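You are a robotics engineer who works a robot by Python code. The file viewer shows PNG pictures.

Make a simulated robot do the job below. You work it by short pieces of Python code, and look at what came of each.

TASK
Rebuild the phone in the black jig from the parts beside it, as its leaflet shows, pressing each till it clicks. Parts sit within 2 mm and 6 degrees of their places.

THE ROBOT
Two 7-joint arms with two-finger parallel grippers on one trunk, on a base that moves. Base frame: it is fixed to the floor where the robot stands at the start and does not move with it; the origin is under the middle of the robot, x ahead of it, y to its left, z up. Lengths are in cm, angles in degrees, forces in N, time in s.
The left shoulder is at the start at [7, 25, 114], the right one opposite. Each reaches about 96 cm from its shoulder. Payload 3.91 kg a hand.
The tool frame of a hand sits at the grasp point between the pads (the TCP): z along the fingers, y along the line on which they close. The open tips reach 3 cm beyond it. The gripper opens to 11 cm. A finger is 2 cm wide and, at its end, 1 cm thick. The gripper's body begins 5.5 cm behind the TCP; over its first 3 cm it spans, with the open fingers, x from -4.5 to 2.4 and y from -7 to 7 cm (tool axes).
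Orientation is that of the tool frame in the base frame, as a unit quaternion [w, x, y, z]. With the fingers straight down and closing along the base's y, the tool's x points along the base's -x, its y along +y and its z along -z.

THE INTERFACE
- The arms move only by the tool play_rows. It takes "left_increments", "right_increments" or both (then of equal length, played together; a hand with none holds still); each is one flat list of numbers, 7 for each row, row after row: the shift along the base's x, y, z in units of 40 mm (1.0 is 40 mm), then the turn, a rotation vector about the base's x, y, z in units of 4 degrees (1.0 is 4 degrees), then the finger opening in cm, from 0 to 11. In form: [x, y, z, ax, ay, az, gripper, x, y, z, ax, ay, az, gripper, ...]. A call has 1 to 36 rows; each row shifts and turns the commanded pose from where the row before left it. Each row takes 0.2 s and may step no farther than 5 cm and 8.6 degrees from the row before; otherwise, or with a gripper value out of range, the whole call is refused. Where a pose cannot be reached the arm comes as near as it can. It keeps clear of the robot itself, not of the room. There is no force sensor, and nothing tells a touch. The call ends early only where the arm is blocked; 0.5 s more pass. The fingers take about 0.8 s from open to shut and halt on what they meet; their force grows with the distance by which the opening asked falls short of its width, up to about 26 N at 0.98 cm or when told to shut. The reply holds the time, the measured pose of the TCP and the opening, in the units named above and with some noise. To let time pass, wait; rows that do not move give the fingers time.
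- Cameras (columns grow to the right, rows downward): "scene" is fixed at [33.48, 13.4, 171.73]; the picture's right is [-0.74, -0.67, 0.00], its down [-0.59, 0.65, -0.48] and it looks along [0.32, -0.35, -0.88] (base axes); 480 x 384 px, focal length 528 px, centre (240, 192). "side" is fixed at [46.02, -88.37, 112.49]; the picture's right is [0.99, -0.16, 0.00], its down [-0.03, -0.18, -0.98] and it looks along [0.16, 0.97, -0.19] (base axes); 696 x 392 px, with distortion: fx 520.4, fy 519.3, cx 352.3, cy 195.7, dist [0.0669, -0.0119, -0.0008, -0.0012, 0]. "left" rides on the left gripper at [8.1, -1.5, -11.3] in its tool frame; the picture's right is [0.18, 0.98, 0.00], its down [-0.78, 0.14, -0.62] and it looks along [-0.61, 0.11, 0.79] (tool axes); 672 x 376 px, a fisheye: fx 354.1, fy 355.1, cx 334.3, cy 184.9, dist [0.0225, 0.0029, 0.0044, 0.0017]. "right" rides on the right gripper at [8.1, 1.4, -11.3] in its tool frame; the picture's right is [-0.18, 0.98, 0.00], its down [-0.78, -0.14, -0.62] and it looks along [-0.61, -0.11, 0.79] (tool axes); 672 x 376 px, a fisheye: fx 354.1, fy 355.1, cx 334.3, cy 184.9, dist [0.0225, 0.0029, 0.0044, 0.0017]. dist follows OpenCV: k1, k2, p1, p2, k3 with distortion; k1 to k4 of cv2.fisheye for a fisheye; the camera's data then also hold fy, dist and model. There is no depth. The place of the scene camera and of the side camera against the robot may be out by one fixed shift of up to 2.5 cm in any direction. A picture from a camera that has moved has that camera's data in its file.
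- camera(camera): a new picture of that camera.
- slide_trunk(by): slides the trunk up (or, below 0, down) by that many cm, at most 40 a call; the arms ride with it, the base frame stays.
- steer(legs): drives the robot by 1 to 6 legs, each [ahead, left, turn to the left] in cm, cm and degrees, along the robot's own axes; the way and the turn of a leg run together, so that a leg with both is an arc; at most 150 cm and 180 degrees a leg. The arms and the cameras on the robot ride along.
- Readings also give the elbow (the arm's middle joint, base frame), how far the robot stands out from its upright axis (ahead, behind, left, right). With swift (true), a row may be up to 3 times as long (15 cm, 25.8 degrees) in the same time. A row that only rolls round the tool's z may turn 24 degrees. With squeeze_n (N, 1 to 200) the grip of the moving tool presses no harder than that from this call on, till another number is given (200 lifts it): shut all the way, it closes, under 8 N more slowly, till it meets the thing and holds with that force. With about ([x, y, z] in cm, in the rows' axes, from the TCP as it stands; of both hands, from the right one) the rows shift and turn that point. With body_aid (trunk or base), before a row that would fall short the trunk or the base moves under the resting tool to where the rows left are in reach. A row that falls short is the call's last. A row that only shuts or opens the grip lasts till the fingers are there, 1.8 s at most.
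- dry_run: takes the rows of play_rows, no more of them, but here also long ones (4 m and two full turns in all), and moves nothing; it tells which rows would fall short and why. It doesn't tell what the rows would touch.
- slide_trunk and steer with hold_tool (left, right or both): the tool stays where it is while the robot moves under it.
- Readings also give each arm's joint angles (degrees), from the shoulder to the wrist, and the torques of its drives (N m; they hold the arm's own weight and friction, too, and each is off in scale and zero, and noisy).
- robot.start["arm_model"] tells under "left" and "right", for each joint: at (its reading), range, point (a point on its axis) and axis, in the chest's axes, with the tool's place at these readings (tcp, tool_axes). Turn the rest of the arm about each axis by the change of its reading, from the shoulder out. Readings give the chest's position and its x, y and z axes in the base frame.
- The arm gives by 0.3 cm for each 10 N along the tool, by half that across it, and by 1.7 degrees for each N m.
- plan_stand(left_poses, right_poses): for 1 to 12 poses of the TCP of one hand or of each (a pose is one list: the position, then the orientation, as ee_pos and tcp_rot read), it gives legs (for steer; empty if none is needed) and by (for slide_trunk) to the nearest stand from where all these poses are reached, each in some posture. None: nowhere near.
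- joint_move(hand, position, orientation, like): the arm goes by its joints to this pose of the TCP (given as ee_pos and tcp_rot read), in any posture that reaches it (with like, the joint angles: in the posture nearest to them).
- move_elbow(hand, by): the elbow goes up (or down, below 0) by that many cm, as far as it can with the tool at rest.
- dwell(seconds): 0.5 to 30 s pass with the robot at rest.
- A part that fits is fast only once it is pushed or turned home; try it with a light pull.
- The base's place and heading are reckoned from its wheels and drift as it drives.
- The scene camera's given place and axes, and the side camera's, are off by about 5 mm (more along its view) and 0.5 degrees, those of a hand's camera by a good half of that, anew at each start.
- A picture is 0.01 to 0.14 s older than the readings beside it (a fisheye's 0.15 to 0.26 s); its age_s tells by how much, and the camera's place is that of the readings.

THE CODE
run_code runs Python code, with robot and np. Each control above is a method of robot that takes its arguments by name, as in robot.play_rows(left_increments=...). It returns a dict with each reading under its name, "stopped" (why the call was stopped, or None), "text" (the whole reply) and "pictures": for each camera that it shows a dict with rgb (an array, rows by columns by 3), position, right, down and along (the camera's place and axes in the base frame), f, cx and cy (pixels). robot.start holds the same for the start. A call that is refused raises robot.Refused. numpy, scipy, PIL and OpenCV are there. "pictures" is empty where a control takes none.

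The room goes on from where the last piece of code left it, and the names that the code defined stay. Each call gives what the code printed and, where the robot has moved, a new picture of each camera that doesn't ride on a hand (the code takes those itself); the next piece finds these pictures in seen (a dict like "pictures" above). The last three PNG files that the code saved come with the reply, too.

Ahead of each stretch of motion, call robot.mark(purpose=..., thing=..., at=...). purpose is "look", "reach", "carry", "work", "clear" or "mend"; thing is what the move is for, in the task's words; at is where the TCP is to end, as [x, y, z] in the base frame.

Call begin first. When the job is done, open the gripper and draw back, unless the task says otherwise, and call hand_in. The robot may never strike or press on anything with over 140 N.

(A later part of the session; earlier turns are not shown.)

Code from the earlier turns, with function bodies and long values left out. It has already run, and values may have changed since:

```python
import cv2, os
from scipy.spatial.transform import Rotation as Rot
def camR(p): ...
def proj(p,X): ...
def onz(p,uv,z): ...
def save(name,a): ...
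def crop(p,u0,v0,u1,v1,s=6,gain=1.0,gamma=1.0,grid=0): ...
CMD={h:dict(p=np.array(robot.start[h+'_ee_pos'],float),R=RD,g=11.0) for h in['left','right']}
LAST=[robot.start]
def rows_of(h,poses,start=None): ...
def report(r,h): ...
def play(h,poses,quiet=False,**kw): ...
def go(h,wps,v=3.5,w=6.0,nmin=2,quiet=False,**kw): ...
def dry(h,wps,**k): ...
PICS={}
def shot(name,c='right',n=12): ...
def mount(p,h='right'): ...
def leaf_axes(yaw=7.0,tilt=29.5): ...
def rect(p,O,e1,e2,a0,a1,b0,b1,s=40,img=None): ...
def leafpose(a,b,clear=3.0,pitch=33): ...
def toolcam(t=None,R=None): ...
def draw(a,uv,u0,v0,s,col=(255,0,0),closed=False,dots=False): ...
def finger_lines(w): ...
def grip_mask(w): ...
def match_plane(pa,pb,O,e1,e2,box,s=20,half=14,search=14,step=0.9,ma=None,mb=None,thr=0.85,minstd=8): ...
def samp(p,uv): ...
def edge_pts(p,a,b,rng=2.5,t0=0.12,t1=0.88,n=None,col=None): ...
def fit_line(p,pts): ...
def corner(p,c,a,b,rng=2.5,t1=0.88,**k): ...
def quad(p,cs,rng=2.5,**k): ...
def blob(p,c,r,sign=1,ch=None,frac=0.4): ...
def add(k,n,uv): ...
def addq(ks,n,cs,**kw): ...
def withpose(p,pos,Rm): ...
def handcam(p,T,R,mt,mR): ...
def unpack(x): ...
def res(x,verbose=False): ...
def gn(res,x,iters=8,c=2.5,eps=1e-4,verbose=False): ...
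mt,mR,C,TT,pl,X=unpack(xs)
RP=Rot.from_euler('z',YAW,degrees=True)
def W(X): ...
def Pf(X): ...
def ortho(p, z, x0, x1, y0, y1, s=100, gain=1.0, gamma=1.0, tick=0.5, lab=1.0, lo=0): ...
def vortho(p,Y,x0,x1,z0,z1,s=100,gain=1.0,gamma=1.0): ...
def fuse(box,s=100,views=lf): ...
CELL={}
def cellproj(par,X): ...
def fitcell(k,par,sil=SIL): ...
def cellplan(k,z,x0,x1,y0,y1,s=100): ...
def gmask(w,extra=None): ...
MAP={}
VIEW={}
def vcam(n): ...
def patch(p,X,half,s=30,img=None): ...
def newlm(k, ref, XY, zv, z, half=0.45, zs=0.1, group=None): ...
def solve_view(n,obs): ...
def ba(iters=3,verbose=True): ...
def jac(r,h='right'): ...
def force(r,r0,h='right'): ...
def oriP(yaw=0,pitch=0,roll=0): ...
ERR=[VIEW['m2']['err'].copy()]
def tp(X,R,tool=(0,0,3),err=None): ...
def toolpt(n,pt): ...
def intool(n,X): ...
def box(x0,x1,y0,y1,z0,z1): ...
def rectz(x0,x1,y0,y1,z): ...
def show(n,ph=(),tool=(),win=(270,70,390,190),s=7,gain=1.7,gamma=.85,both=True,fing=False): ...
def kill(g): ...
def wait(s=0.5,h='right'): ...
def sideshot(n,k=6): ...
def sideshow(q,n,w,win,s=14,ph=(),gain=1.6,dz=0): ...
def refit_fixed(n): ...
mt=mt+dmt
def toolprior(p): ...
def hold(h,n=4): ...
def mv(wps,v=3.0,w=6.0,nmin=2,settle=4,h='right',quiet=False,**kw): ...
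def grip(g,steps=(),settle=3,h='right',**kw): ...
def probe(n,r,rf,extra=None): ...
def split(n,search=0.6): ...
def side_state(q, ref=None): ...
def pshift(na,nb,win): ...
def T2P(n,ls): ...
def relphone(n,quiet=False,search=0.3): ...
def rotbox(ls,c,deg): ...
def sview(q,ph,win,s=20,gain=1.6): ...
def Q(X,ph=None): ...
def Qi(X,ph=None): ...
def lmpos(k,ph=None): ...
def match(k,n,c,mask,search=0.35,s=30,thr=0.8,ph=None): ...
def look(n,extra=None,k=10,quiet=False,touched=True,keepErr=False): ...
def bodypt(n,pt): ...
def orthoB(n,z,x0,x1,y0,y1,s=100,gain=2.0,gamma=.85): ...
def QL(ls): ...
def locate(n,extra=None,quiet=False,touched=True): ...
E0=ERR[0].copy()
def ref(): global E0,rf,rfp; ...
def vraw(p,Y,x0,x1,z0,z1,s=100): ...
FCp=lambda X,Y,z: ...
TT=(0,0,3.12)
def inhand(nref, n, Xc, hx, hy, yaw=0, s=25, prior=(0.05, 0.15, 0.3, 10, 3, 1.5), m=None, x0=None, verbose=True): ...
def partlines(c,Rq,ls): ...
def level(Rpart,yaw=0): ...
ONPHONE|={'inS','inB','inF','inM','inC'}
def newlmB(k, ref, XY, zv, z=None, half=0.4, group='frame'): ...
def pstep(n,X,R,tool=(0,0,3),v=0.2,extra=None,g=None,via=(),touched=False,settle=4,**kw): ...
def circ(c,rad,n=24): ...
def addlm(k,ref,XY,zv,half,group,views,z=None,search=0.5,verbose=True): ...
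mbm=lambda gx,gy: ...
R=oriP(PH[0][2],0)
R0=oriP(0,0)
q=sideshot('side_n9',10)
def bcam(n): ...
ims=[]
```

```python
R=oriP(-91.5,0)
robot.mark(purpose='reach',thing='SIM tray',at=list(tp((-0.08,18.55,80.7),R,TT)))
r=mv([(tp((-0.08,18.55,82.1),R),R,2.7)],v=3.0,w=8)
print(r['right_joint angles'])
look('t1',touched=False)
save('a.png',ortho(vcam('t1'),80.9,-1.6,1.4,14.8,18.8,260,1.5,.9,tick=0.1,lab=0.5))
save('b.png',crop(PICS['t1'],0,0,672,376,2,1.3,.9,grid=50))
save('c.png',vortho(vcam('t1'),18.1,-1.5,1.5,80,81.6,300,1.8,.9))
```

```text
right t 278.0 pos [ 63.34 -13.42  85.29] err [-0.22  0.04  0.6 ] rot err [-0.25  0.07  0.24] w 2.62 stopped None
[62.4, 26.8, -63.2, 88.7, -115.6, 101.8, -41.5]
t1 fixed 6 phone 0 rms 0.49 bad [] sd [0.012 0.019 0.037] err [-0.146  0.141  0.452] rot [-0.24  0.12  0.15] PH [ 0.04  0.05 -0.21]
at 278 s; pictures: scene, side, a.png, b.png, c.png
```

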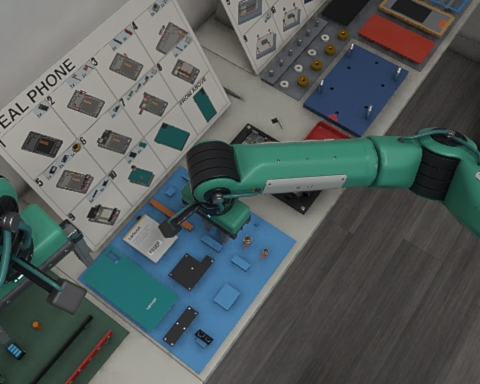

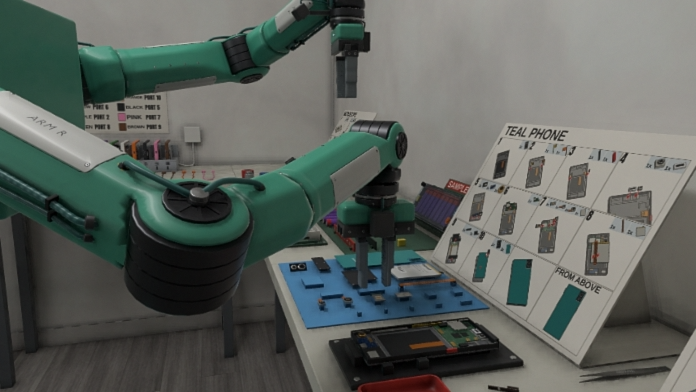

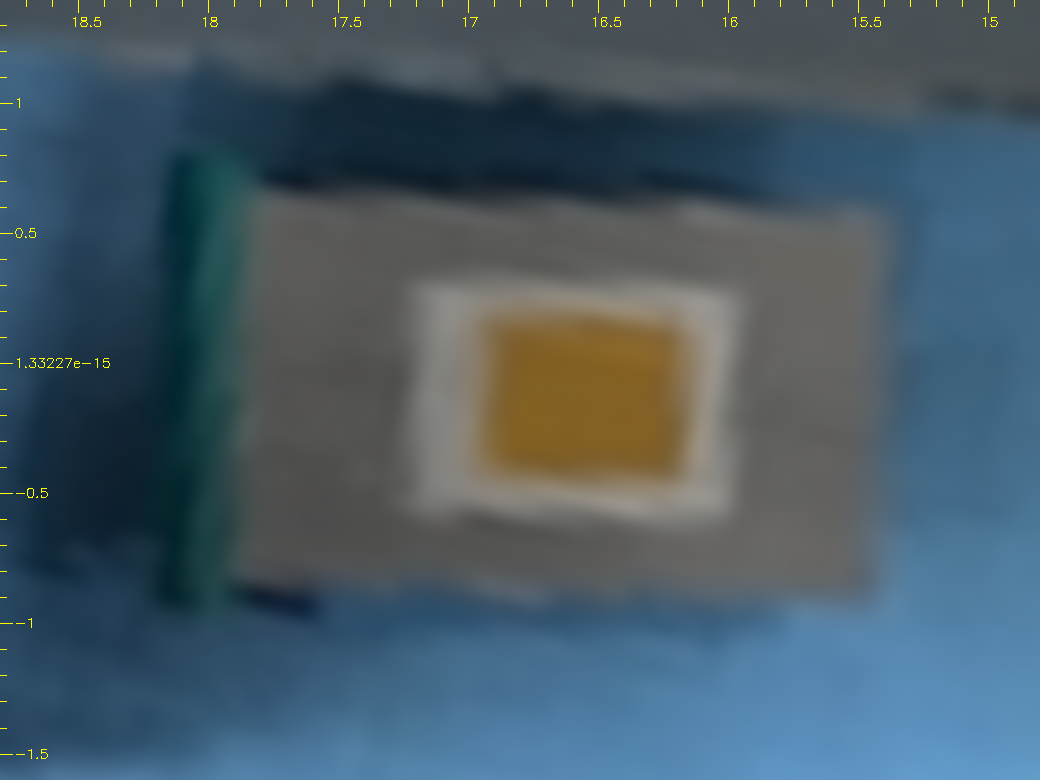

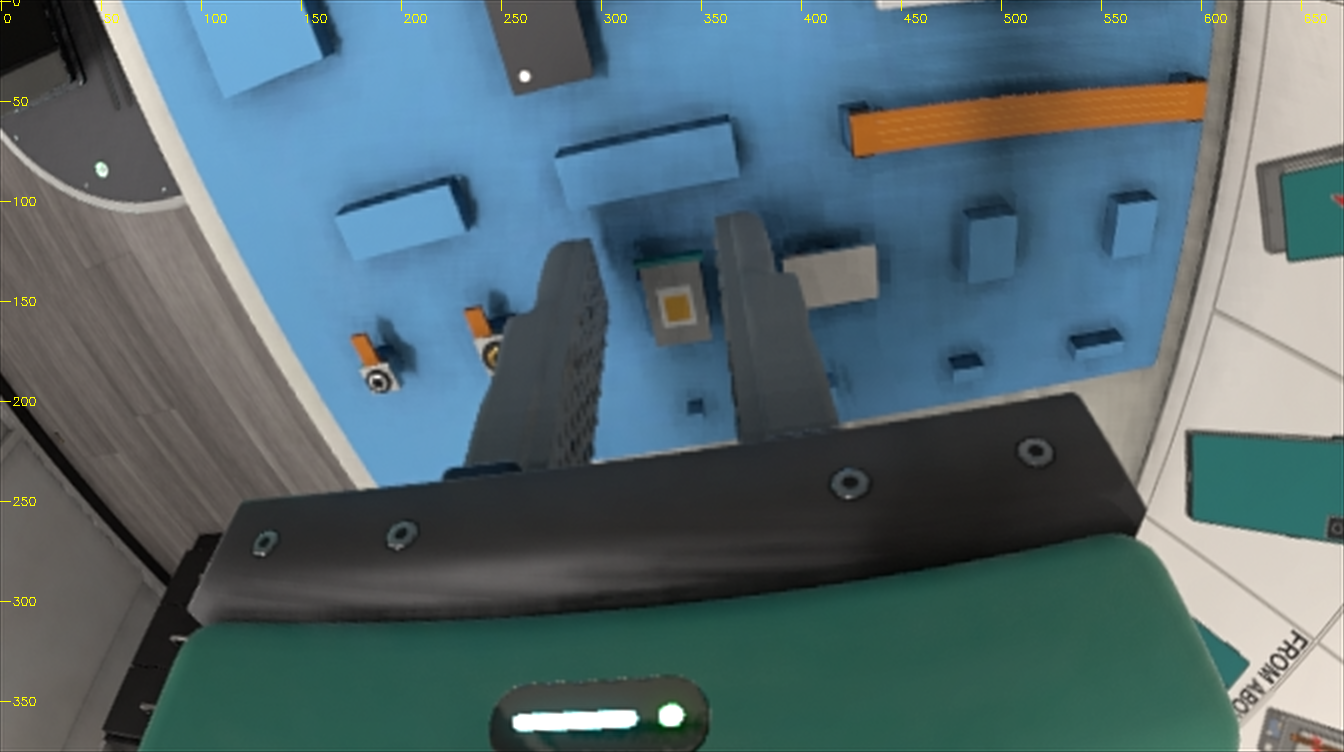

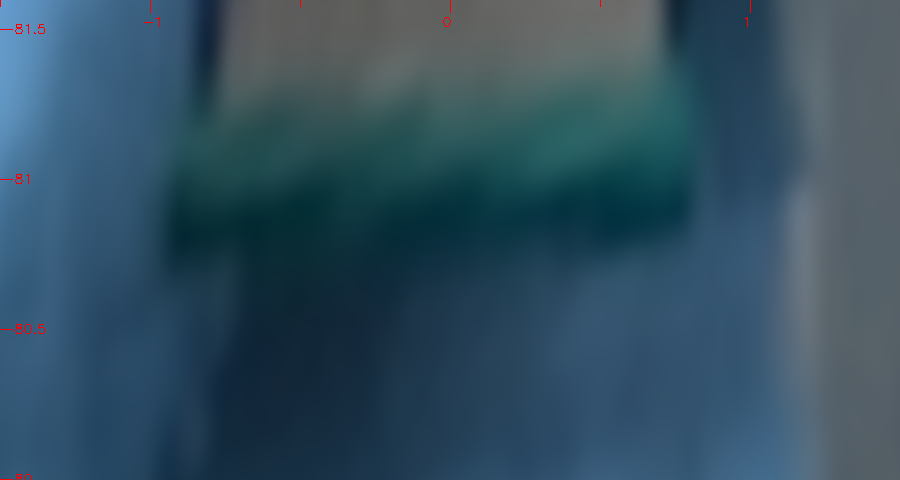

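```python
R=oriP(-92,0); TG=(-0.6,0,3.12)
r=mv([(tp((-0.08,17.99,80.66),R,TG),R,2.3)],v=0.7,settle=3,quiet=True)
look('t2',touched=False); print(intool('t2',(-0.08,17.99,80.85)).round(2))
TRo=np.array([-0.12,16.66,80.9])
TR=box(-.75,.75,-1.25,1.25,-0.1,0)+box(-.875,.875,1.25,1.41,-0.18,0.08)
TRw=rotbox([TRo+l for l in TR],TRo,-2)
save('a.png',show('t2',TRw,win=(290,105,380,195),s=8,gain=1.9,fing=True))
```

```text
t2 fixed 6 phone 0 rms 0.51 bad [] sd [0.011 0.018 0.032] err [-0.109  0.12   0.455] rot [-0.09  0.13 -0.13] PH [ 0.04  0.05 -0.21]
[-0.58 -0.03  2.93]
at 280 s; pictures: scene, side, a.png
```

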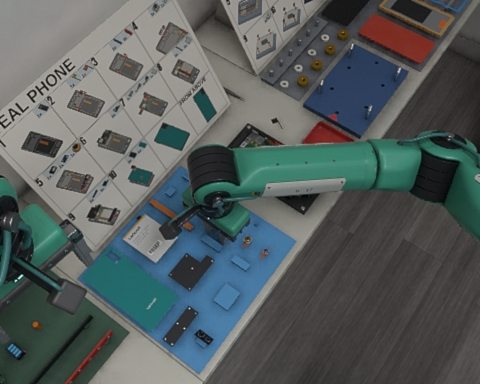

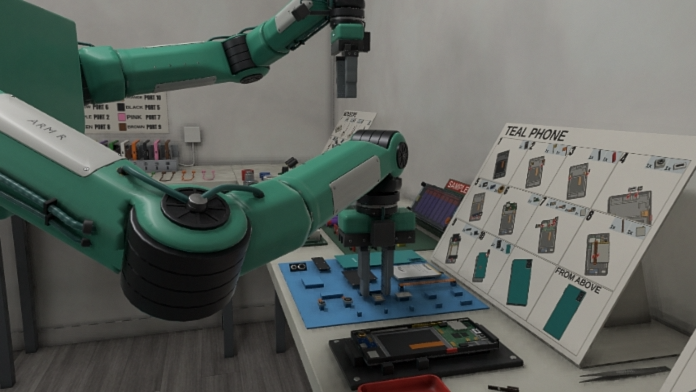

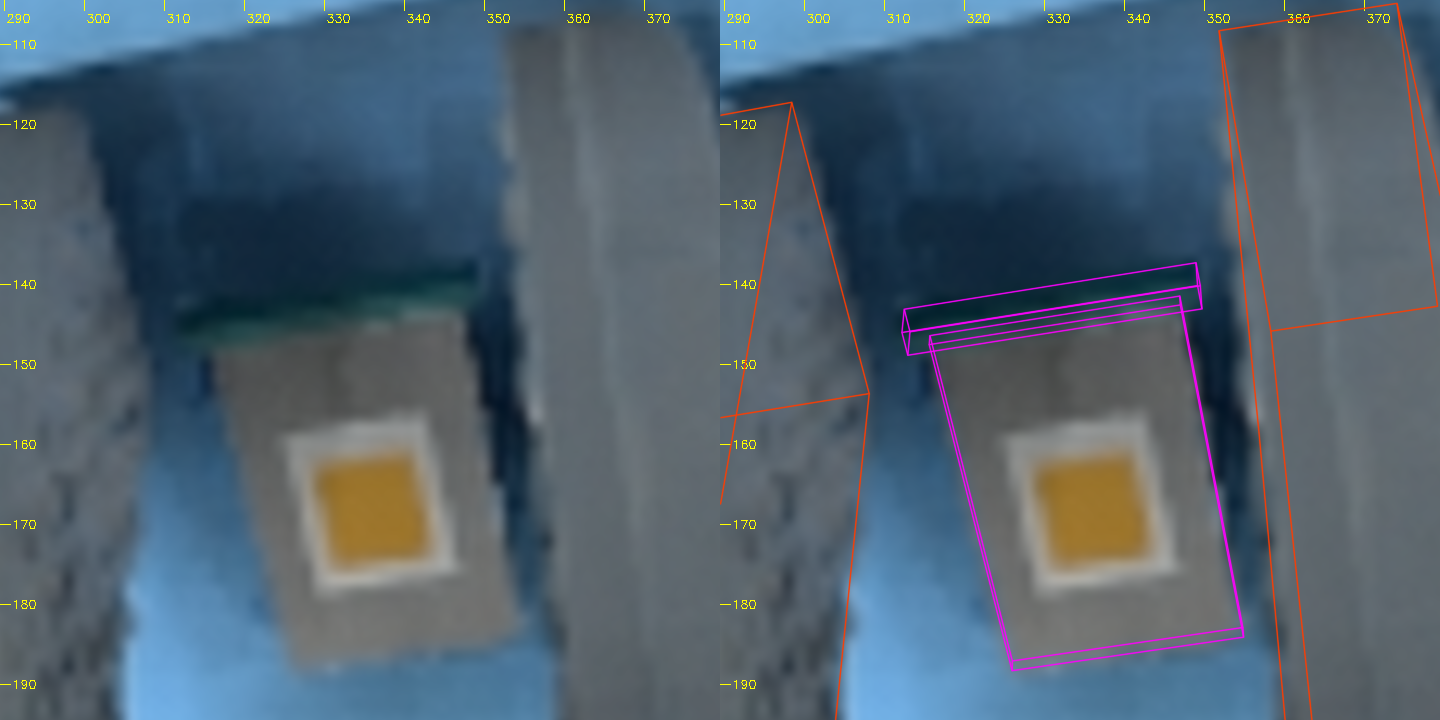

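```python
r=grip(0,settle=3,squeeze_n=6)
kill('sim')
EX=[(x,y,z) for x in(-3.3,-0.4) for y in(-.95,.95) for z in(2.6,3.2)]
shot('t3',n=8); VIEW['t3']=dict(VIEW['t2'],w=r['right_width']+0.2)
pr=(0.06,0.15,0.2,8,8,8)
cS,RS=inhand('t2','t3',TRo,0.85,1.35,yaw=-2,prior=pr)
a=show('t3',(),partlines(cS,RS,TR),win=(290,125,380,195),s=8,gain=1.9,fing=True)
robot.mark(purpose='carry',thing='SIM tray',at=list(tp(Q((5.7,4.35,81.9)),oriP(-90),(-0.6,0,2.93))))
if 1.5<r['right_width']<1.9:
    r=mv([(CMD['right']['p']+[0,0,1.3],R)],v=0.8)
    look('t4',extra=EX,touched=False)
    cS,RS=inhand('t2','t4',TRo,0.8,1.3,yaw=-2,prior=pr)
    a=np.vstack([a,show('t4',(),partlines(cS,RS,TR),win=(290,125,380,195),s=8,gain=1.9,fing=True)])
    q=sideshot('side_t4',12)
save('a.png',a)
```

```text
right t 280.9 pos [ 63.45 -13.46  83.94] err [-0.2   0.04  0.61] rot err [-0.01  0.16 -0.15] w 1.75 stopped None
centre in tool [-1.935  0.009  2.905] was [-1.907 -0.019  2.886] rot about tool xyz [-3.5  0.2 -1. ] sd [0.05 0.01 0.07 1.41 0.67 0.59] rms 0.3228571428571429
right t 282.6 pos [ 63.41 -13.44  85.24] err [-0.24  0.06  0.61] rot err [-0.01  0.16 -0.15] w 1.75 stopped None
t4 fixed 5 phone 0 rms 0.49 bad [] sd [0.013 0.019 0.038] err [-0.167  0.133  0.494] rot [-0.06  0.19 -0.14] PH [ 0.04  0.05 -0.21]
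centre in tool [-2.043  0.015  3.066] was [-1.907 -0.019  2.886] rot about tool xyz [-6.6 -0.5  0.6] sd [0.05 0.01 0.07 1.3  0.67 0.45] rms 0.41714285714285715
at 283 s; pictures: scene, side, a.png
```

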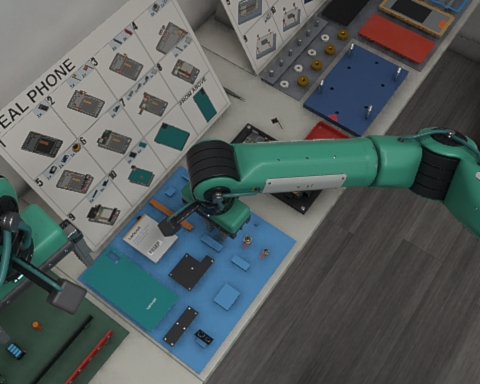

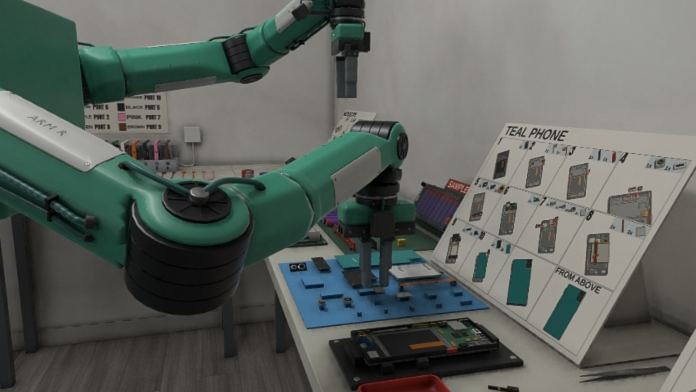

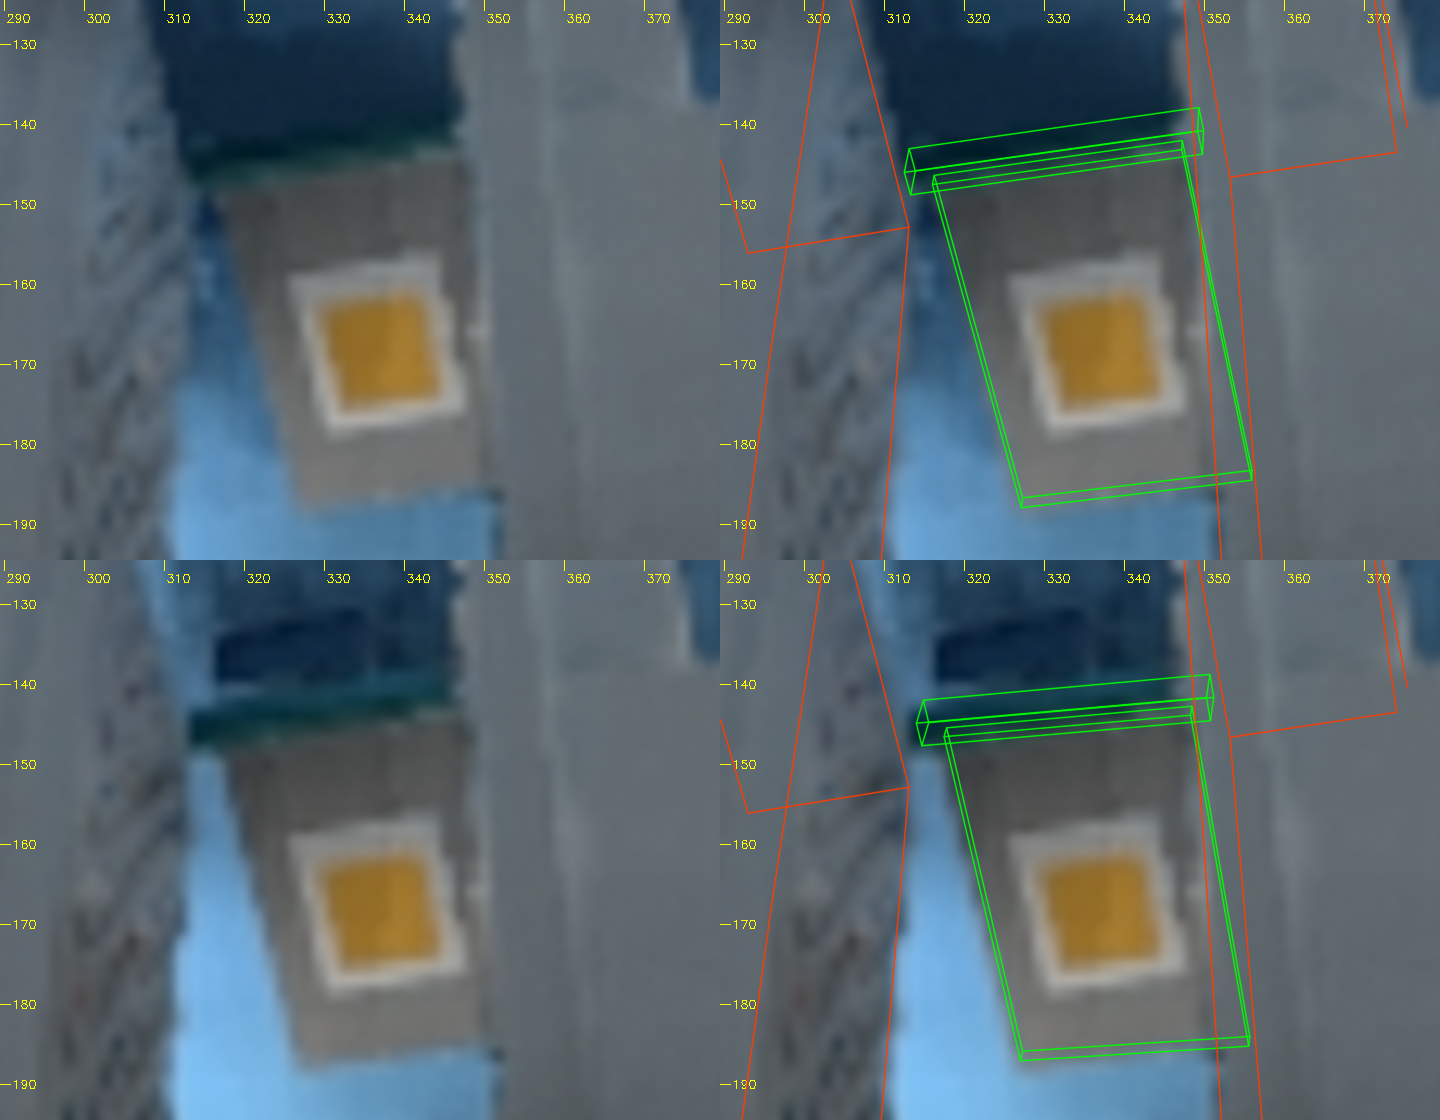

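```python
for hx,hy in((0.85,1.35),(0.7,1.0),(0.9,1.5),(0.8,1.42)):
    inhand('t2','t3',TRo,hx,hy,yaw=-2,prior=(0.03,0.15,0.1,8,2,8),m=lambda gx,gy:gx<0.5+0.12*gy)
cS=np.array([-1.92,0.01,2.885]); vr=VIEW['t2']
RS=Rot.from_rotvec(np.radians([-3.0,0,-0.8]))*vr['R'].inv()*RP*Rot.from_euler('z',-2,degrees=True)
PT=tuple(cS+RS.apply([0,-1.25,-0.055])); Rp=level(RS); print(PT)
r=mv([(tp((1.2,13,82.6),R,PT),R,None,2.0),(tp(Q((5.4,6.3,82.5)),Rp,PT),Rp,None,3.0),(tp(Q((5.7,4.25,81.92)),Rp,PT),Rp,None,0.9)])
look('t5',extra=EX); print('front',bodypt('t5',PT).round(3))
SL=[np.array([(4.9,3.78,81.75),(6.52,3.78,81.75),(6.52,3.78,82.06),(4.9,3.78,82.06),(4.9,3.78,81.75)]),np.array([(3,3.78,82.27),(8,3.78,82.27)]),np.array([(3,3.78,81.5),(8,3.78,81.5)])]+rectz(4.77,6.62,1.06,3.2,82.06)
save('a.png',show('t5',QL(SL),partlines(cS,RS,TR),win=(290,130,390,230),s=8,gain=2.2))
save('b.png',crop(PICS['t5'],0,0,672,376,2,1.3,.9,grid=50))
```

```text
centre in tool [-1.917  0.013  2.88 ] was [-1.907 -0.019  2.886] rot about tool xyz [-3.5  0.3 -0.9] sd [0.03 0.01 0.04 1.39 0.56 0.59] rms 0.31428571428571433
centre in tool [-1.909  0.023  2.871] was [-1.907 -0.019  2.886] rot about tool xyz [-0.2  0.2  0.1] sd [0.03 0.01 0.04 2.37 0.96 1.05] rms 0.2057142857142857
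centre in tool [-1.93   0.011  2.896] was [-1.907 -0.019  2.886] rot about tool xyz [-3.8  0.4 -0.6] sd [0.03 0.01 0.04 1.4  0.54 0.57] rms 0.35714285714285715
centre in tool [-1.913  0.015  2.874] was [-1.907 -0.019  2.886] rot about tool xyz [-2.6  0.4 -1.1] sd [0.03 0.01 0.04 1.54 0.58 0.62] rms 0.26857142857142857
(np.float64(-3.1697340869749073), np.float64(0.03330078751390083), np.float64(2.941096213367988))
right t 285.5 pos [ 70.7  -23.85  84.9 ] err [-0.15  0.07  0.54] rot err [-0.08 -0.05 -0.11] w 1.75 stopped None
t5 fixed 2 phone 1 rms 0.17 bad ['cL2'] sd [0.061 0.042 0.056] err [-0.095  0.09   0.304] rot [-0.09 -0.12 -0.09] PH [ 0.04  0.05 -0.21]
front [ 5.773  4.202 81.735]
at 286 s; pictures: scene, side, a.png, b.png
```

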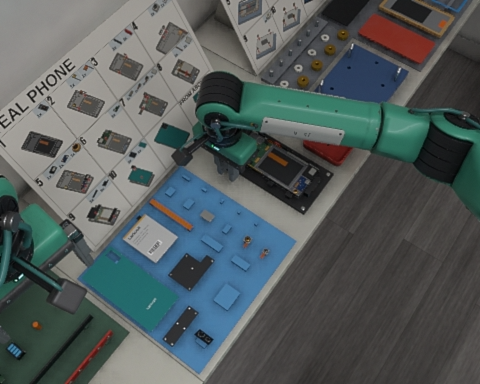

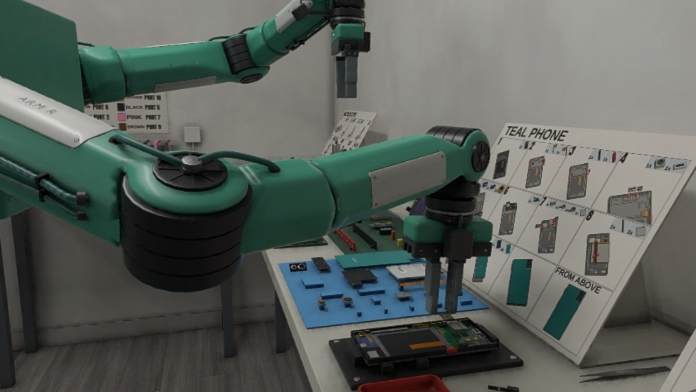

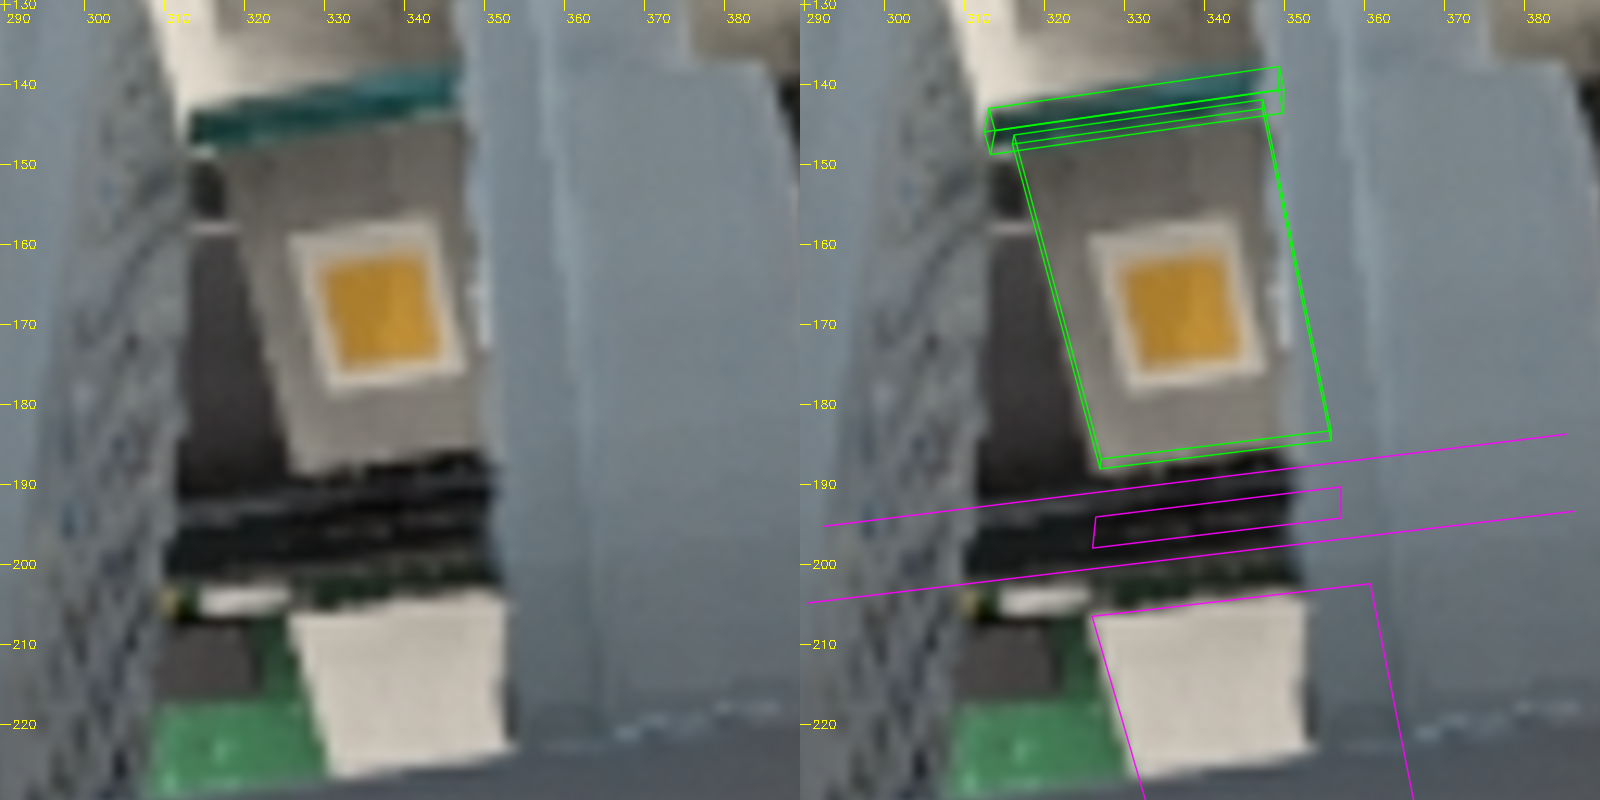

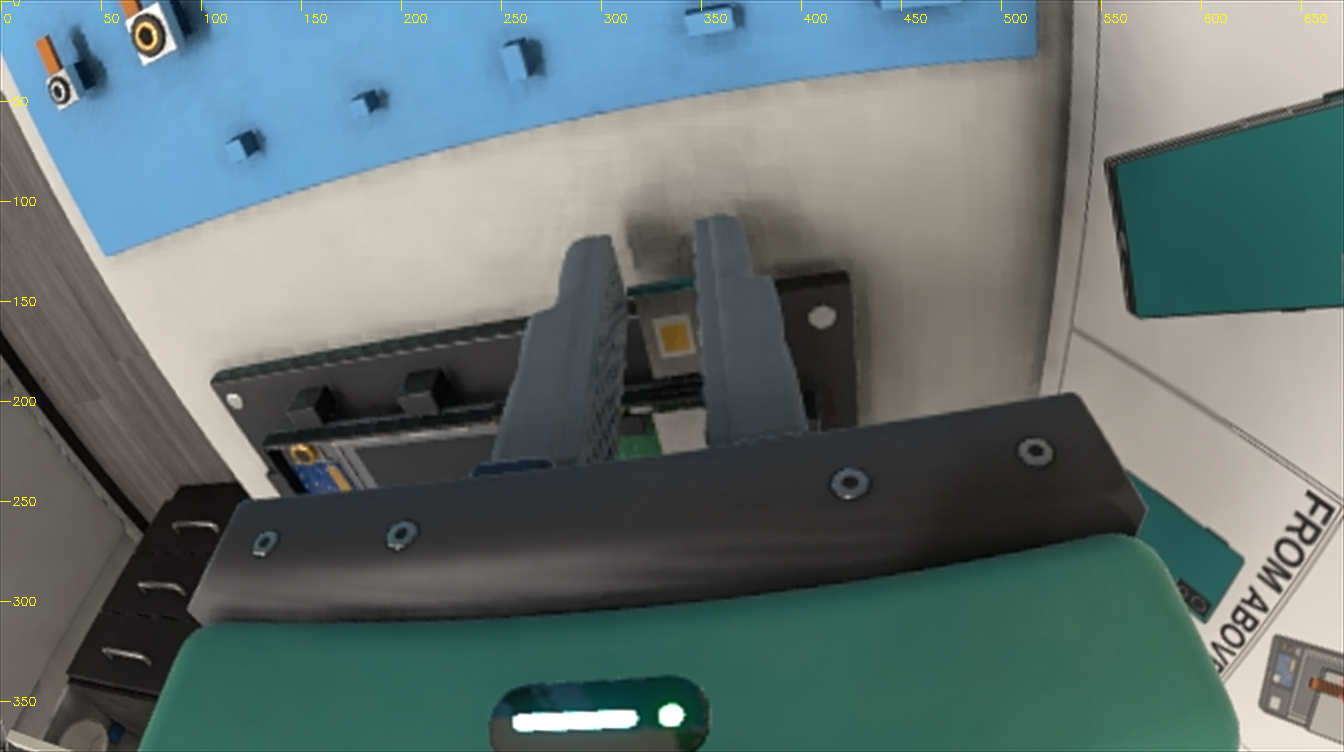

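```python
c=vcam('t5'); print(VIEW['t5']['res']); tiles=[]
for k,L in MAP.items():
    if not L['alive']: continue
    X=lmpos(k); d=W(X)-c['position']; d/=np.linalg.norm(d)
    if d@c['along']<0.3: continue
    uv=proj(c,W(X))
    if 3<uv[0]<669 and 3<uv[1]<373 and gmask(VIEW['t5']['w'],EX)[int(uv[1]),int(uv[0])]:
        o=match(k,'t5',c,np.ones((376,672),np.float32),0.3,thr=0.3)
        print(k,uv.round(1),round(d@c['along'],2),None if o is None else ((o[0]-uv).round(1),round(o[1],2)))
        u,v=int(uv[0])-12,int(uv[1])-12; a=crop(c,u,v,u+25,v+25,12,1.5,.9); draw(a,uv[None],u,v,12,(255,0,255),dots=True); cv2.putText(a,k,(3,18),0,.6,(255,255,0),1); tiles.append(a)
while len(tiles)%5: tiles.append(np.zeros_like(tiles[0]))
save('a.png',np.vstack([np.hstack(tiles[i:i+5]) for i in range(0,len(tiles),5)]))
```

```text
{'sNL': [0.2, -0.0], 'pNL': [-0.2, -0.2], 'cL2': [1.5, -0.1], 'matNR': [-0.2, 0.1]}
sFL [412.5 157.3] 0.97 (array([-1.8,  0.9]), np.float32(0.99))
sNL [117.1 199.7] 0.82 (array([-0.2,  0. ]), np.float32(0.93))
pNL [176.6 223.3] 0.9 (array([0.4, 1. ]), np.float32(0.86))
matA [518.5  26.6] 0.78 (array([-0.9, -0.7]), np.float32(0.48))
mcam [73.1 16. ] 0.65 (array([-0.4,  1.1]), np.float32(0.78))
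qL [320.1 205.4] 1.0 (array([ 0.3, -1.1]), np.float32(0.76))
lL [232.6 212.6] 0.96 None
nL [164.6 219.9] 0.88 None
cNL [133.9 223.2] 0.84 None
cL2 [161.4 220.2] 0.88 (array([-1.4,  1. ]), np.float32(0.96))
scam [31.8 40.1] 0.6 (array([1., 0.]), np.float32(0.43))
matNR [ 53.1 127.6] 0.7 (array([ 0.2, -0.1]), np.float32(0.95))
stE [258.6  30.3] 0.89 None
stR [353.6   9.7] 0.88 None
at 286 s; pictures: a.png
```

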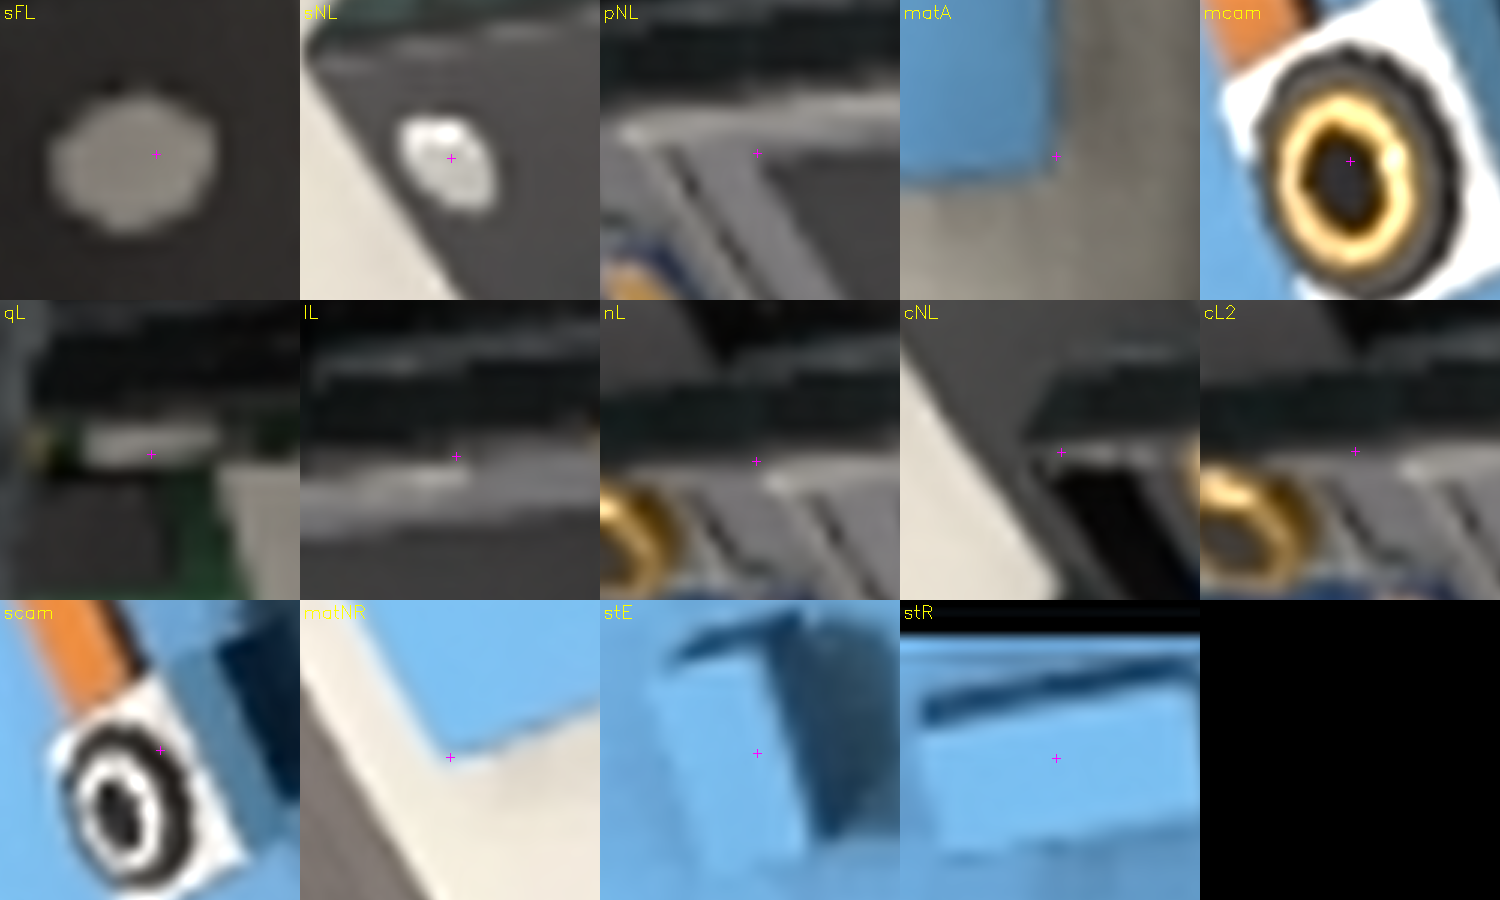

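```python
def edgeobs(n,A,B,inward,step=0.5,rng=3.5):
    c=vcam(n); m=gmask(VIEW[n]['w'],VIEW[n].get('extra')); m=cv2.erode(m,np.ones((9,9),np.uint8)); img=np.asarray(c['rgb'],np.float32); ch=(img[...,2]-img[...,0])/(img.sum(2)+20)
    A=np.array(A,float);B=np.array(B,float); out=[]; Ln=np.linalg.norm(B-A); o=np.arange(-rng,rng+.01,.1)
    for t in np.arange(0.6,Ln-0.6,step):
        X=A+(B-A)*t/Ln; d=W(X)-c['position']
        if d@c['along']/np.linalg.norm(d)<0.6: continue
        uv=proj(c,W(X))
        if not(8<uv[0]<664 and 8<uv[1]<368) or not m[int(uv[1]),int(uv[0])]: continue
        tg=proj(c,W(X+(B-A)/Ln*.1))-uv; tg/=np.linalg.norm(tg); nr=np.array([-tg[1],tg[0]])
        if nr@(proj(c,W(X+np.array(inward)*.1))-uv)<0: nr=-nr
        P=(uv+o[:,None,None]*nr+np.arange(-3,3.1,.5)[None,:,None]*tg).astype(np.float32)
        pr=cv2.remap(ch,P[...,0],P[...,1],cv2.INTER_CUBIC).mean(1); lo,hi=pr[:10].mean(),pr[-10:].mean()
        if hi-lo<0.1 or lo>0.05 or pr[:10].std()>0.01 or pr[-10:].std()>0.012: continue
        f=np.clip((pr-lo)/(hi-lo),0,1); out.append(uv+nr*(rng-f.sum()*.1+.05))
    return np.array(out).reshape(-1,2)
ML={'R':((-12.29,10.72,80),(15.43,10.72,80),(0,1,0)),'F':((15.43,10.72,80),(15.43,39,80),(-1,0,0)),'N':((-12.29,10.72,80),(-12.29,39,80),(1,0,0))}
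EO={}
for n in['m1','m2','k1','r1','s1','s2','b1','b2','e1','e2','f1','f2','v1','v2','y1','o1','n1','t1','t2','t4','t5']:
    c=vcam(n); cp=Pf(c['position']); s_=''
    for k,(A,B,i) in ML.items():
        if (cp-np.array(A))@np.array(i)<0.3: continue
        uv=edgeobs(n,A,B,i)
        if len(uv)<4: continue
        EO[n,k]=uv; X=Pf(onz(c,uv,80.0)); j=1 if k=='R' else 0
        pf=np.polyfit(X[:,1-j],X[:,j],1); s_+=f' {k}: n={len(uv)} mean {X[:,j].mean():.3f} at {X[:,1-j].mean():.0f} slope {pf[0]*1000:.1f}e-3 sd {np.std(X[:,j]-np.polyval(pf,X[:,1-j])):.3f};'
    print(n,cp.round(0),s_)
```

```text
m1 [  1.  22. 100.]  R: n=17 mean 10.735 at 6 slope 6.3e-3 sd 0.004; F: n=39 mean 15.383 at 23 slope -1.8e-3 sd 0.019;
m2 [-10.  22.  99.]  R: n=21 mean 10.727 at -3 slope -0.6e-3 sd 0.003;
k1 [ 5. 14. 96.]  R: n=11 mean 10.760 at 9 slope -0.5e-3 sd 0.002; F: n=37 mean 15.403 at 26 slope -3.9e-3 sd 0.006;
r1 [-4. 14. 93.]  R: n=13 mean 10.737 at 6 slope 0.1e-3 sd 0.002; F: n=14 mean 15.486 at 23 slope -0.2e-3 sd 0.038;
s1 [ 5. 18. 97.]  R: n=17 mean 10.751 at 10 slope 0.7e-3 sd 0.002; F: n=41 mean 15.397 at 28 slope -3.8e-3 sd 0.005;
s2 [ 5. 18. 95.]  R: n=17 mean 10.764 at 10 slope -1.7e-3 sd 0.003; F: n=40 mean 15.417 at 27 slope -3.4e-3 sd 0.005;
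b1 [ 1. 20. 96.]  R: n=17 mean 10.742 at 4 slope -0.7e-3 sd 0.003; F: n=31 mean 15.469 at 30 slope -4.4e-3 sd 0.008;
b2 [ 1. 20. 95.]  R: n=17 mean 10.745 at 4 slope -0.9e-3 sd 0.003; F: n=26 mean 15.469 at 30 slope -4.7e-3 sd 0.007;
e1 [-5. 14. 96.]  R: n=13 mean 10.718 at 2 slope -0.2e-3 sd 0.003;
e2 [-4. 14. 95.]  R: n=11 mean 10.720 at 0 slope -0.5e-3 sd 0.002;
f1 [-9. 14. 97.]  R: n=18 mean 10.708 at -1 slope -0.6e-3 sd 0.003;
f2 [-9. 14. 95.]  R: n=11 mean 10.696 at -4 slope 0.3e-3 sd 0.002;
v1 [-12.  14.  96.]  R: n=13 mean 10.711 at -5 slope -1.2e-3 sd 0.001;
v2 [-12.  14.  95.]  R: n=11 mean 10.710 at -7 slope -1.5e-3 sd 0.002;
y1 [-8. 23. 96.]  R: n=30 mean 10.716 at -1 slope -2.0e-3 sd 0.003;
o1 [-20.  22.  91.]  R: n=33 mean 10.705 at -3 slope -1.2e-3 sd 0.006;
n1 [-17.  28.  97.]  R: n=18 mean 10.688 at -7 slope -1.1e-3 sd 0.004;
t1 [ 2. 27. 96.]  F: n=21 mean 15.468 at 16 slope -2.3e-3 sd 0.009; N: n=32 mean -12.372 at 20 slope 1.7e-3 sd 0.003;
t2 [ 2. 26. 95.]  F: n=21 mean 15.459 at 17 slope -3.2e-3 sd 0.008; N: n=28 mean -12.378 at 21 slope 3.2e-3 sd 0.002;
t4 [ 2. 26. 96.]  R: n=4 mean 10.672 at 14 slope -4.6e-3 sd 0.003; F: n=20 mean 15.468 at 16 slope -1.3e-3 sd 0.007; N: n=32 mean -12.368 at 21 slope 3.2e-3 sd 0.002;
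t5 [ 8. 15. 96.]  R: n=54 mean 10.699 at 2 slope 0.0e-3 sd 0.002; N: n=9 mean -12.322 at 13 slope 4.0e-3 sd 0.002;
at 286 s; pictures: none, as the robot has not moved
```

```python
print(mt,mR.as_rotvec() if hasattr(mR,'as_rotvec') else mR)
print(sum('obs' in v for v in VIEW.values()), [n for n,v in VIEW.items() if 'obs' not in v or 'fixed' in v])
```

```text
[  7.92876912   1.66340524 -11.28529915] [[-0.17965191  0.98372845 -0.00187966]
 [-0.77376588 -0.14248721 -0.61723882]
 [-0.60746321 -0.10943372  0.78677361]]
83 ['right0', 'ph1', 'ph2', 'm1', 'm2', 'lf910', 'scene0', 'side0', 'left0', 'y1', 'y2', 'y3', 'y4', 'y5', 'y6', 'y7', 'y8', 'y9', 'o1', 'o2', 'o3', 'o4', 'o5', 'o6', 'o7', 'o8', 'o9', 'o10', 'k1', 'k2', 'k3']
at 286 s; pictures: none, as the robot has not moved
```

```python
import time, scipy.sparse as sps
# manual, sub-pixel observations for t5
def rematch(n,keys,thr=0.8):
    c=vcam(n)
    for k in keys:
        o=match(k,n,c,np.ones((376,672),np.float32),0.3,thr=thr,ph=VIEW[n]['ph'])
        if o is not None: VIEW[n]['obs'][k]=o[0]
rematch('t5',['sFL','sNL','matNR']); rematch('t5',['mcam'],0.7)
FIX=lambda k: k in MAP and MAP[k]['group'] not in ONPHONE and k not in('stE','stR','stB','stS','scam','tcC','matA','scrap')
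def runBA(names,free_mount=True,verbose=True):
    OB={n:{} for n in names}
    for n in names:
        for k,uv in VIEW[n].get('obs',{}).items():
            if FIX(k): OB[n][k]=uv
    for k,L in MAP.items():
        if FIX(k):
            for n,uv in L['obs'].items():
                if n in OB and k not in OB[n]: OB[n][k]=uv
    from collections import Counter
    cnt=Counter(k for n in names for k in OB[n]); ks=[k for k in cnt if cnt[k]>=3]
    ED={}
    for n in names:
        cp=Pf(vcam(n)['position'])
        for k,(A,B,i) in ML.items():
            if (cp-np.array(A))@np.array(i)<0.3: continue
            uv=edgeobs(n,A,B,i)
            if len(uv)>=6: ED[n,k]=uv[np.unique(np.linspace(0,len(uv)-1,min(7,len(uv)//3)).astype(int))]
    names=[n for n in names if len([k for k in OB[n] if k in ks])>=3]
    nv=len(names); nk=len(ks); X0=np.array([MAP[k]['X'] for k in ks]); G=6*nv+3*nk
    pri={n:(toolprior(PICS[n])) for n in names}
    x0=np.concatenate([np.concatenate([VIEW[n]['T']-pri[n][0],np.degrees((VIEW[n]['R']*pri[n][1].inv()).as_rotvec())]) for n in names]+[np.zeros(3*nk),np.zeros(6),np.zeros(3),np.zeros(3)])
    dat=[(n,np.array([ks.index(k) for k in OB[n] if k in ks]),np.array([OB[n][k] for k in OB[n] if k in ks])) for n in names]
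    def vres(i,x):
        n,idx,U=dat[i]; v=x[6*i:6*i+6]; g=x[G:]
        mR_=mR@Rot.from_rotvec(np.radians(g[6:9])).as_matrix().T
        c=handcam(PICS[n],pri[n][0]+v[:3],Rot.from_rotvec(np.radians(v[3:]))*pri[n][1],mt,mR_)
        X=X0[idx]+x[6*nv:G].reshape(-1,3)[idx]; out=[((proj(c,W(X))-U)/0.35).ravel(),(v[:3]-g[9:12])/0.09,v[3:]/0.09]
        for k in ML:
            if (n,k) in ED:
                P=Pf(onz(c,ED[n,k],80+g[3])); P=Rot.from_euler('z',-g[4],degrees=True).apply(P)
                d={'R':P[:,1]-10.72-g[0],'F':P[:,0]-15.43-g[1],'N':P[:,0]+12.3-g[2]}[k]
                dist=np.linalg.norm(W(P)-c['position'],axis=1); out.append(d/(0.018*(dist/17)**2))
        return np.concatenate(out)
    gauge=np.array([k in('sNR','sFR','sFL','sNL') for k in ks])
    def pres(x): return np.concatenate([(x[6*nv:G].reshape(-1,3)/np.where(gauge,0.03,0.3)[:,None]).ravel(),x[G:G+6]/0.3,x[G+6:G+9]/(0.2 if free_mount else 1e-3),x[G+9:]/0.2])
    x=x0.copy()
    for it in range(4):
        rows=[];r=[]
        H=np.zeros((len(x),len(x)));b=np.zeros(len(x))
        for i in range(nv):
            r0=vres(i,x); cols=list(range(6*i,6*i+6))+list(range(G,len(x))); J=[]
            for j in cols:
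                y=x.copy(); y[j]+=1e-3; J.append((vres(i,y)-r0)/1e-3)
            m=len(dat[i][1])
            for a in range(3):
                y=x.copy(); y[6*nv+a:G:3]+=1e-3; d=(vres(i,y)-r0)/1e-3
                for q,kk in enumerate(dat[i][1]):
                    col=np.zeros(len(r0)); col[2*q:2*q+2]=d[2*q:2*q+2]; J.append(col); cols.append(6*nv+3*kk+a)
            J=np.array(J).T; w=1/(1+(r0/2.0)**2); H[np.ix_(cols,cols)]+=J.T@(J*w[:,None]); b[cols]+=J.T@(w*r0); r.append(r0)
        p0_=pres(x); y=x+1e-3; dp=(pres(y)-p0_)/1e-3; ii=np.arange(6*nv,len(x)); H[ii,ii]+=dp**2; b[ii]+=dp*p0_
        x=x-np.linalg.solve(H,b)
        if verbose: print(it,np.sqrt(np.mean(np.concatenate(r)**2)).round(3))
    sd=np.sqrt(np.diag(np.linalg.inv(H)))
    return dict(names=names,ks=ks,x=x,x0=x0,sd=sd,G=G,nv=nv,pri=pri,Cov=np.linalg.inv(H))
t0=time.time()
names=[n for n,v in VIEW.items() if 'T' in v and n in PICS and n not in('right0','e12','s3','v3','t3','lf910') and PICS[n].get('cmd') is not None]
B=runBA(names); print(time.time()-t0,B['nv'])
print('glob',B['x'][B['G']:].round(3),B['sd'][B['G']:].round(3))
for n in['m1','m2','f1','e1','b1','s1','n4','n7','n8','n9','s8','t1','t2','t4','t5']:
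    if n in B['names']:
        i=B['names'].index(n); print(n,RP.inv().apply((B['x']-B['x0'])[6*i:6*i+3]).round(3),(B['x']-B['x0'])[6*i+3:6*i+6].round(2),'sd z',B['sd'][6*i+2].round(3))
print({k:B['x'][6*B['nv']+3*j:6*B['nv']+3*j+3].round(2).tolist() for j,k in enumerate(B['ks'])})
```

```text
0 1.087
1 0.548
2 0.542
3 0.552
8.956759691238403 100
glob [-0.007  0.052 -0.005  0.003  0.024  0.    -0.066  0.194  0.007  0.107
  0.001  0.018] [0.018 0.023 0.029 0.02  0.043 0.3   0.03  0.032 0.039 0.021 0.022 0.023]
m1 [-0.032 -0.038  0.067] [ 0.04 -0.74  0.02] sd z 0.03
m2 [ 0.084 -0.034  0.02 ] [-0.03 -0.01 -0.01] sd z 0.027
f1 [ 0.084 -0.02  -0.005] [-0.03 -0.03  0.01] sd z 0.029
e1 [ 0.064 -0.036 -0.012] [ 0.02 -0.02 -0.01] sd z 0.028
b1 [ 0.046 -0.059  0.028] [ 0.02 -0.01 -0.01] sd z 0.025
s1 [ 0.086 -0.056  0.047] [ 0.05 -0.01 -0.1 ] sd z 0.03
n4 [ 0.069 -0.049  0.007] [ 0.   -0.02 -0.01] sd z 0.053
n9 [ 0.063 -0.047 -0.01 ] [ 0.03  0.02 -0.03] sd z 0.031
s8 [ 0.092 -0.015 -0.015] [-0.01  0.01  0.01] sd z 0.03
t1 [-0.002 -0.079  0.001] [ 0.   -0.02 -0.03] sd z 0.026
t2 [ 0.001 -0.076 -0.001] [ 0.01 -0.03 -0.01] sd z 0.024
t4 [-0.    -0.076  0.004] [ 0.01 -0.    0.  ] sd z 0.026
t5 [ 0.038 -0.022  0.06 ] [-0.03  0.02  0.04] sd z 0.032
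{'sNR': [0.04, 0.01, -0.0], 'sFR': [-0.03, 0.01, -0.01], 'sFL': [-0.05, -0.02, 0.01], 't1': [0.03, -0.02, -0.01], 't2': [0.03, -0.02, -0.01], 't3': [0.03, -0.02, -0.01], 't4': [0.02, -0.02, -0.02], 't5': [0.03, -0.01, -0.01], 'motor': [0.01, 0.0, 0.03], 'baNR': [0.01, -0.02, -0.03], 'baNL': [0.01, -0.01, -0.02], 'fNL': [-0.0, -0.02, -0.01], 'ytab': [0.02, -0.02, -0.01], 'tcD': [-0.01, -0.04, 0.03], 'bar1': [0.02, -0.02, -0.03], 'bar2': [0.02, -0.02, -0.03], 'ear': [0.0, -0.02, 0.01], 'sbG': [0.01, -0.02, -0.0], 'sbU': [0.02, -0.03, 0.0], 'baFR': [0.1, 0.02, -0.06], 'shFL': [0.04, -0.05, -0.1], 'shFR': [0.02, -0.02, -0.03], 'fNR': [-0.01, -0.03, 0.03], 'spNR': [0.04, -0.04, 0.03], 'spNL': [-0.0, -0.04, 0.05], 'spFL': [0.01, -0.05, 0.07], 'spFR': [0.05, -0.04, 0.02], 'red': [0.08, -0.09, -0.13], 'sNL': [0.03, -0.0, 0.01], 'b2': [0.03, 0.01, -0.03], 'mcam': [0.01, -0.0, 0.06], 'mtail': [-0.01, 0.02, 0.12], 'sim': [0.01, -0.02, 0.0], 'shNRc': [0.05, -0.0, -0.11], 'mbA': [0.05, 0.04, -0.06], 'mbB': [0.06, 0.04, -0.06], 'mbC': [0.04, 0.01, -0.01], 'b4': [0.04, 0.01, -0.02], 'b5': [0.04, 0.01, -0.0], 'matNR': [0.06, 0.01, 0.0]}
at 286 s; pictures: none, as the robot has not moved
```

```python
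VIEW['t5']['T']=VIEW['t5']['T']+RP.apply([0.03,0.05,0.06]); VIEW['t5']['err']=VIEW['t5']['T']-PICS['t5']['cmd']['p']; ERR[0]=VIEW['t5']['err'].copy()
c=vcam('t5'); SAVED={k:L['alive'] for k,L in MAP.items()}
for L in MAP.values(): L['alive']=False
for k,uv,z,h,g in[('u1',(116.9,199.7),80.64,.45,'tmp'),('u2',(53.3,127.5),80,.5,'tmp'),('u3',(518,28),80,.5,'tmp'),('u4',(424,137),80.6,.45,'tmp'),('u5',(257,30),80.8,.6,'tmp'),('u6',(184,52),80.8,.5,'tmp'),('u7',(121,74),80.8,.55,'tmp'),('u8',(107,188),80.6,.45,'tmp'),('u9',(210,197),81.7,.6,'tmp'),('u10',(412,158),80.64,.25,'tmp')]:
    X=Pf(onz(c,np.array(uv,float),z)); newlm(k,'t5',X[:2],z,z,h,0.1,g)
for k,uv,z,h in[('w1',(151,226),81.98,.4),('w2',(166,221),81.9,.35),('w3',(134,222),82.15,.35),('w4',(325,207),82.1,.3),('w5',(232,213),81.95,.3)]:
    X=Qi(Pf(onz(c,np.array(uv,float),z)),VIEW['t5']['ph']); newlmB(k,'t5',X[:2],z,half=h,group='frame')
print('front',bodypt('t5',PT).round(3))
ref()
r=pstep('t6',(5.69,3.55,81.905),Rp,PT,v=0.2,extra=EX,via=[((5.69,4.1,81.905),0.1)],touched=True)
print(VIEW['t6']['res'])
save('a.png',show('t6',QL(SL),partlines(cS,RS,TR),win=(290,130,390,230),s=8,gain=2.4))
```

```text
front [ 5.803  4.252 81.795]
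t6 cmd [ 5.69  3.55 81.9 ] F [-1.4 -0.2  0.5] pt on body [ 5.672  3.548 81.874] w 1.75 PH [ 0.03  0.06 -0.11] n 11 
{'u1': [0.1, 0.2], 'u2': [0.1, 0.1], 'u4': [-0.3, -0.3], 'u6': [0.1, -0.1], 'u7': [-0.0, -0.3], 'u8': [-0.2, -0.2], 'u9': [-0.0, 0.2], 'u10': [0.3, 0.7], 'w1': [-0.1, 0.1], 'w2': [0.2, 0.1], 'w3': [0.1, -0.2]}
at 288 s; pictures: scene, side, a.png
```

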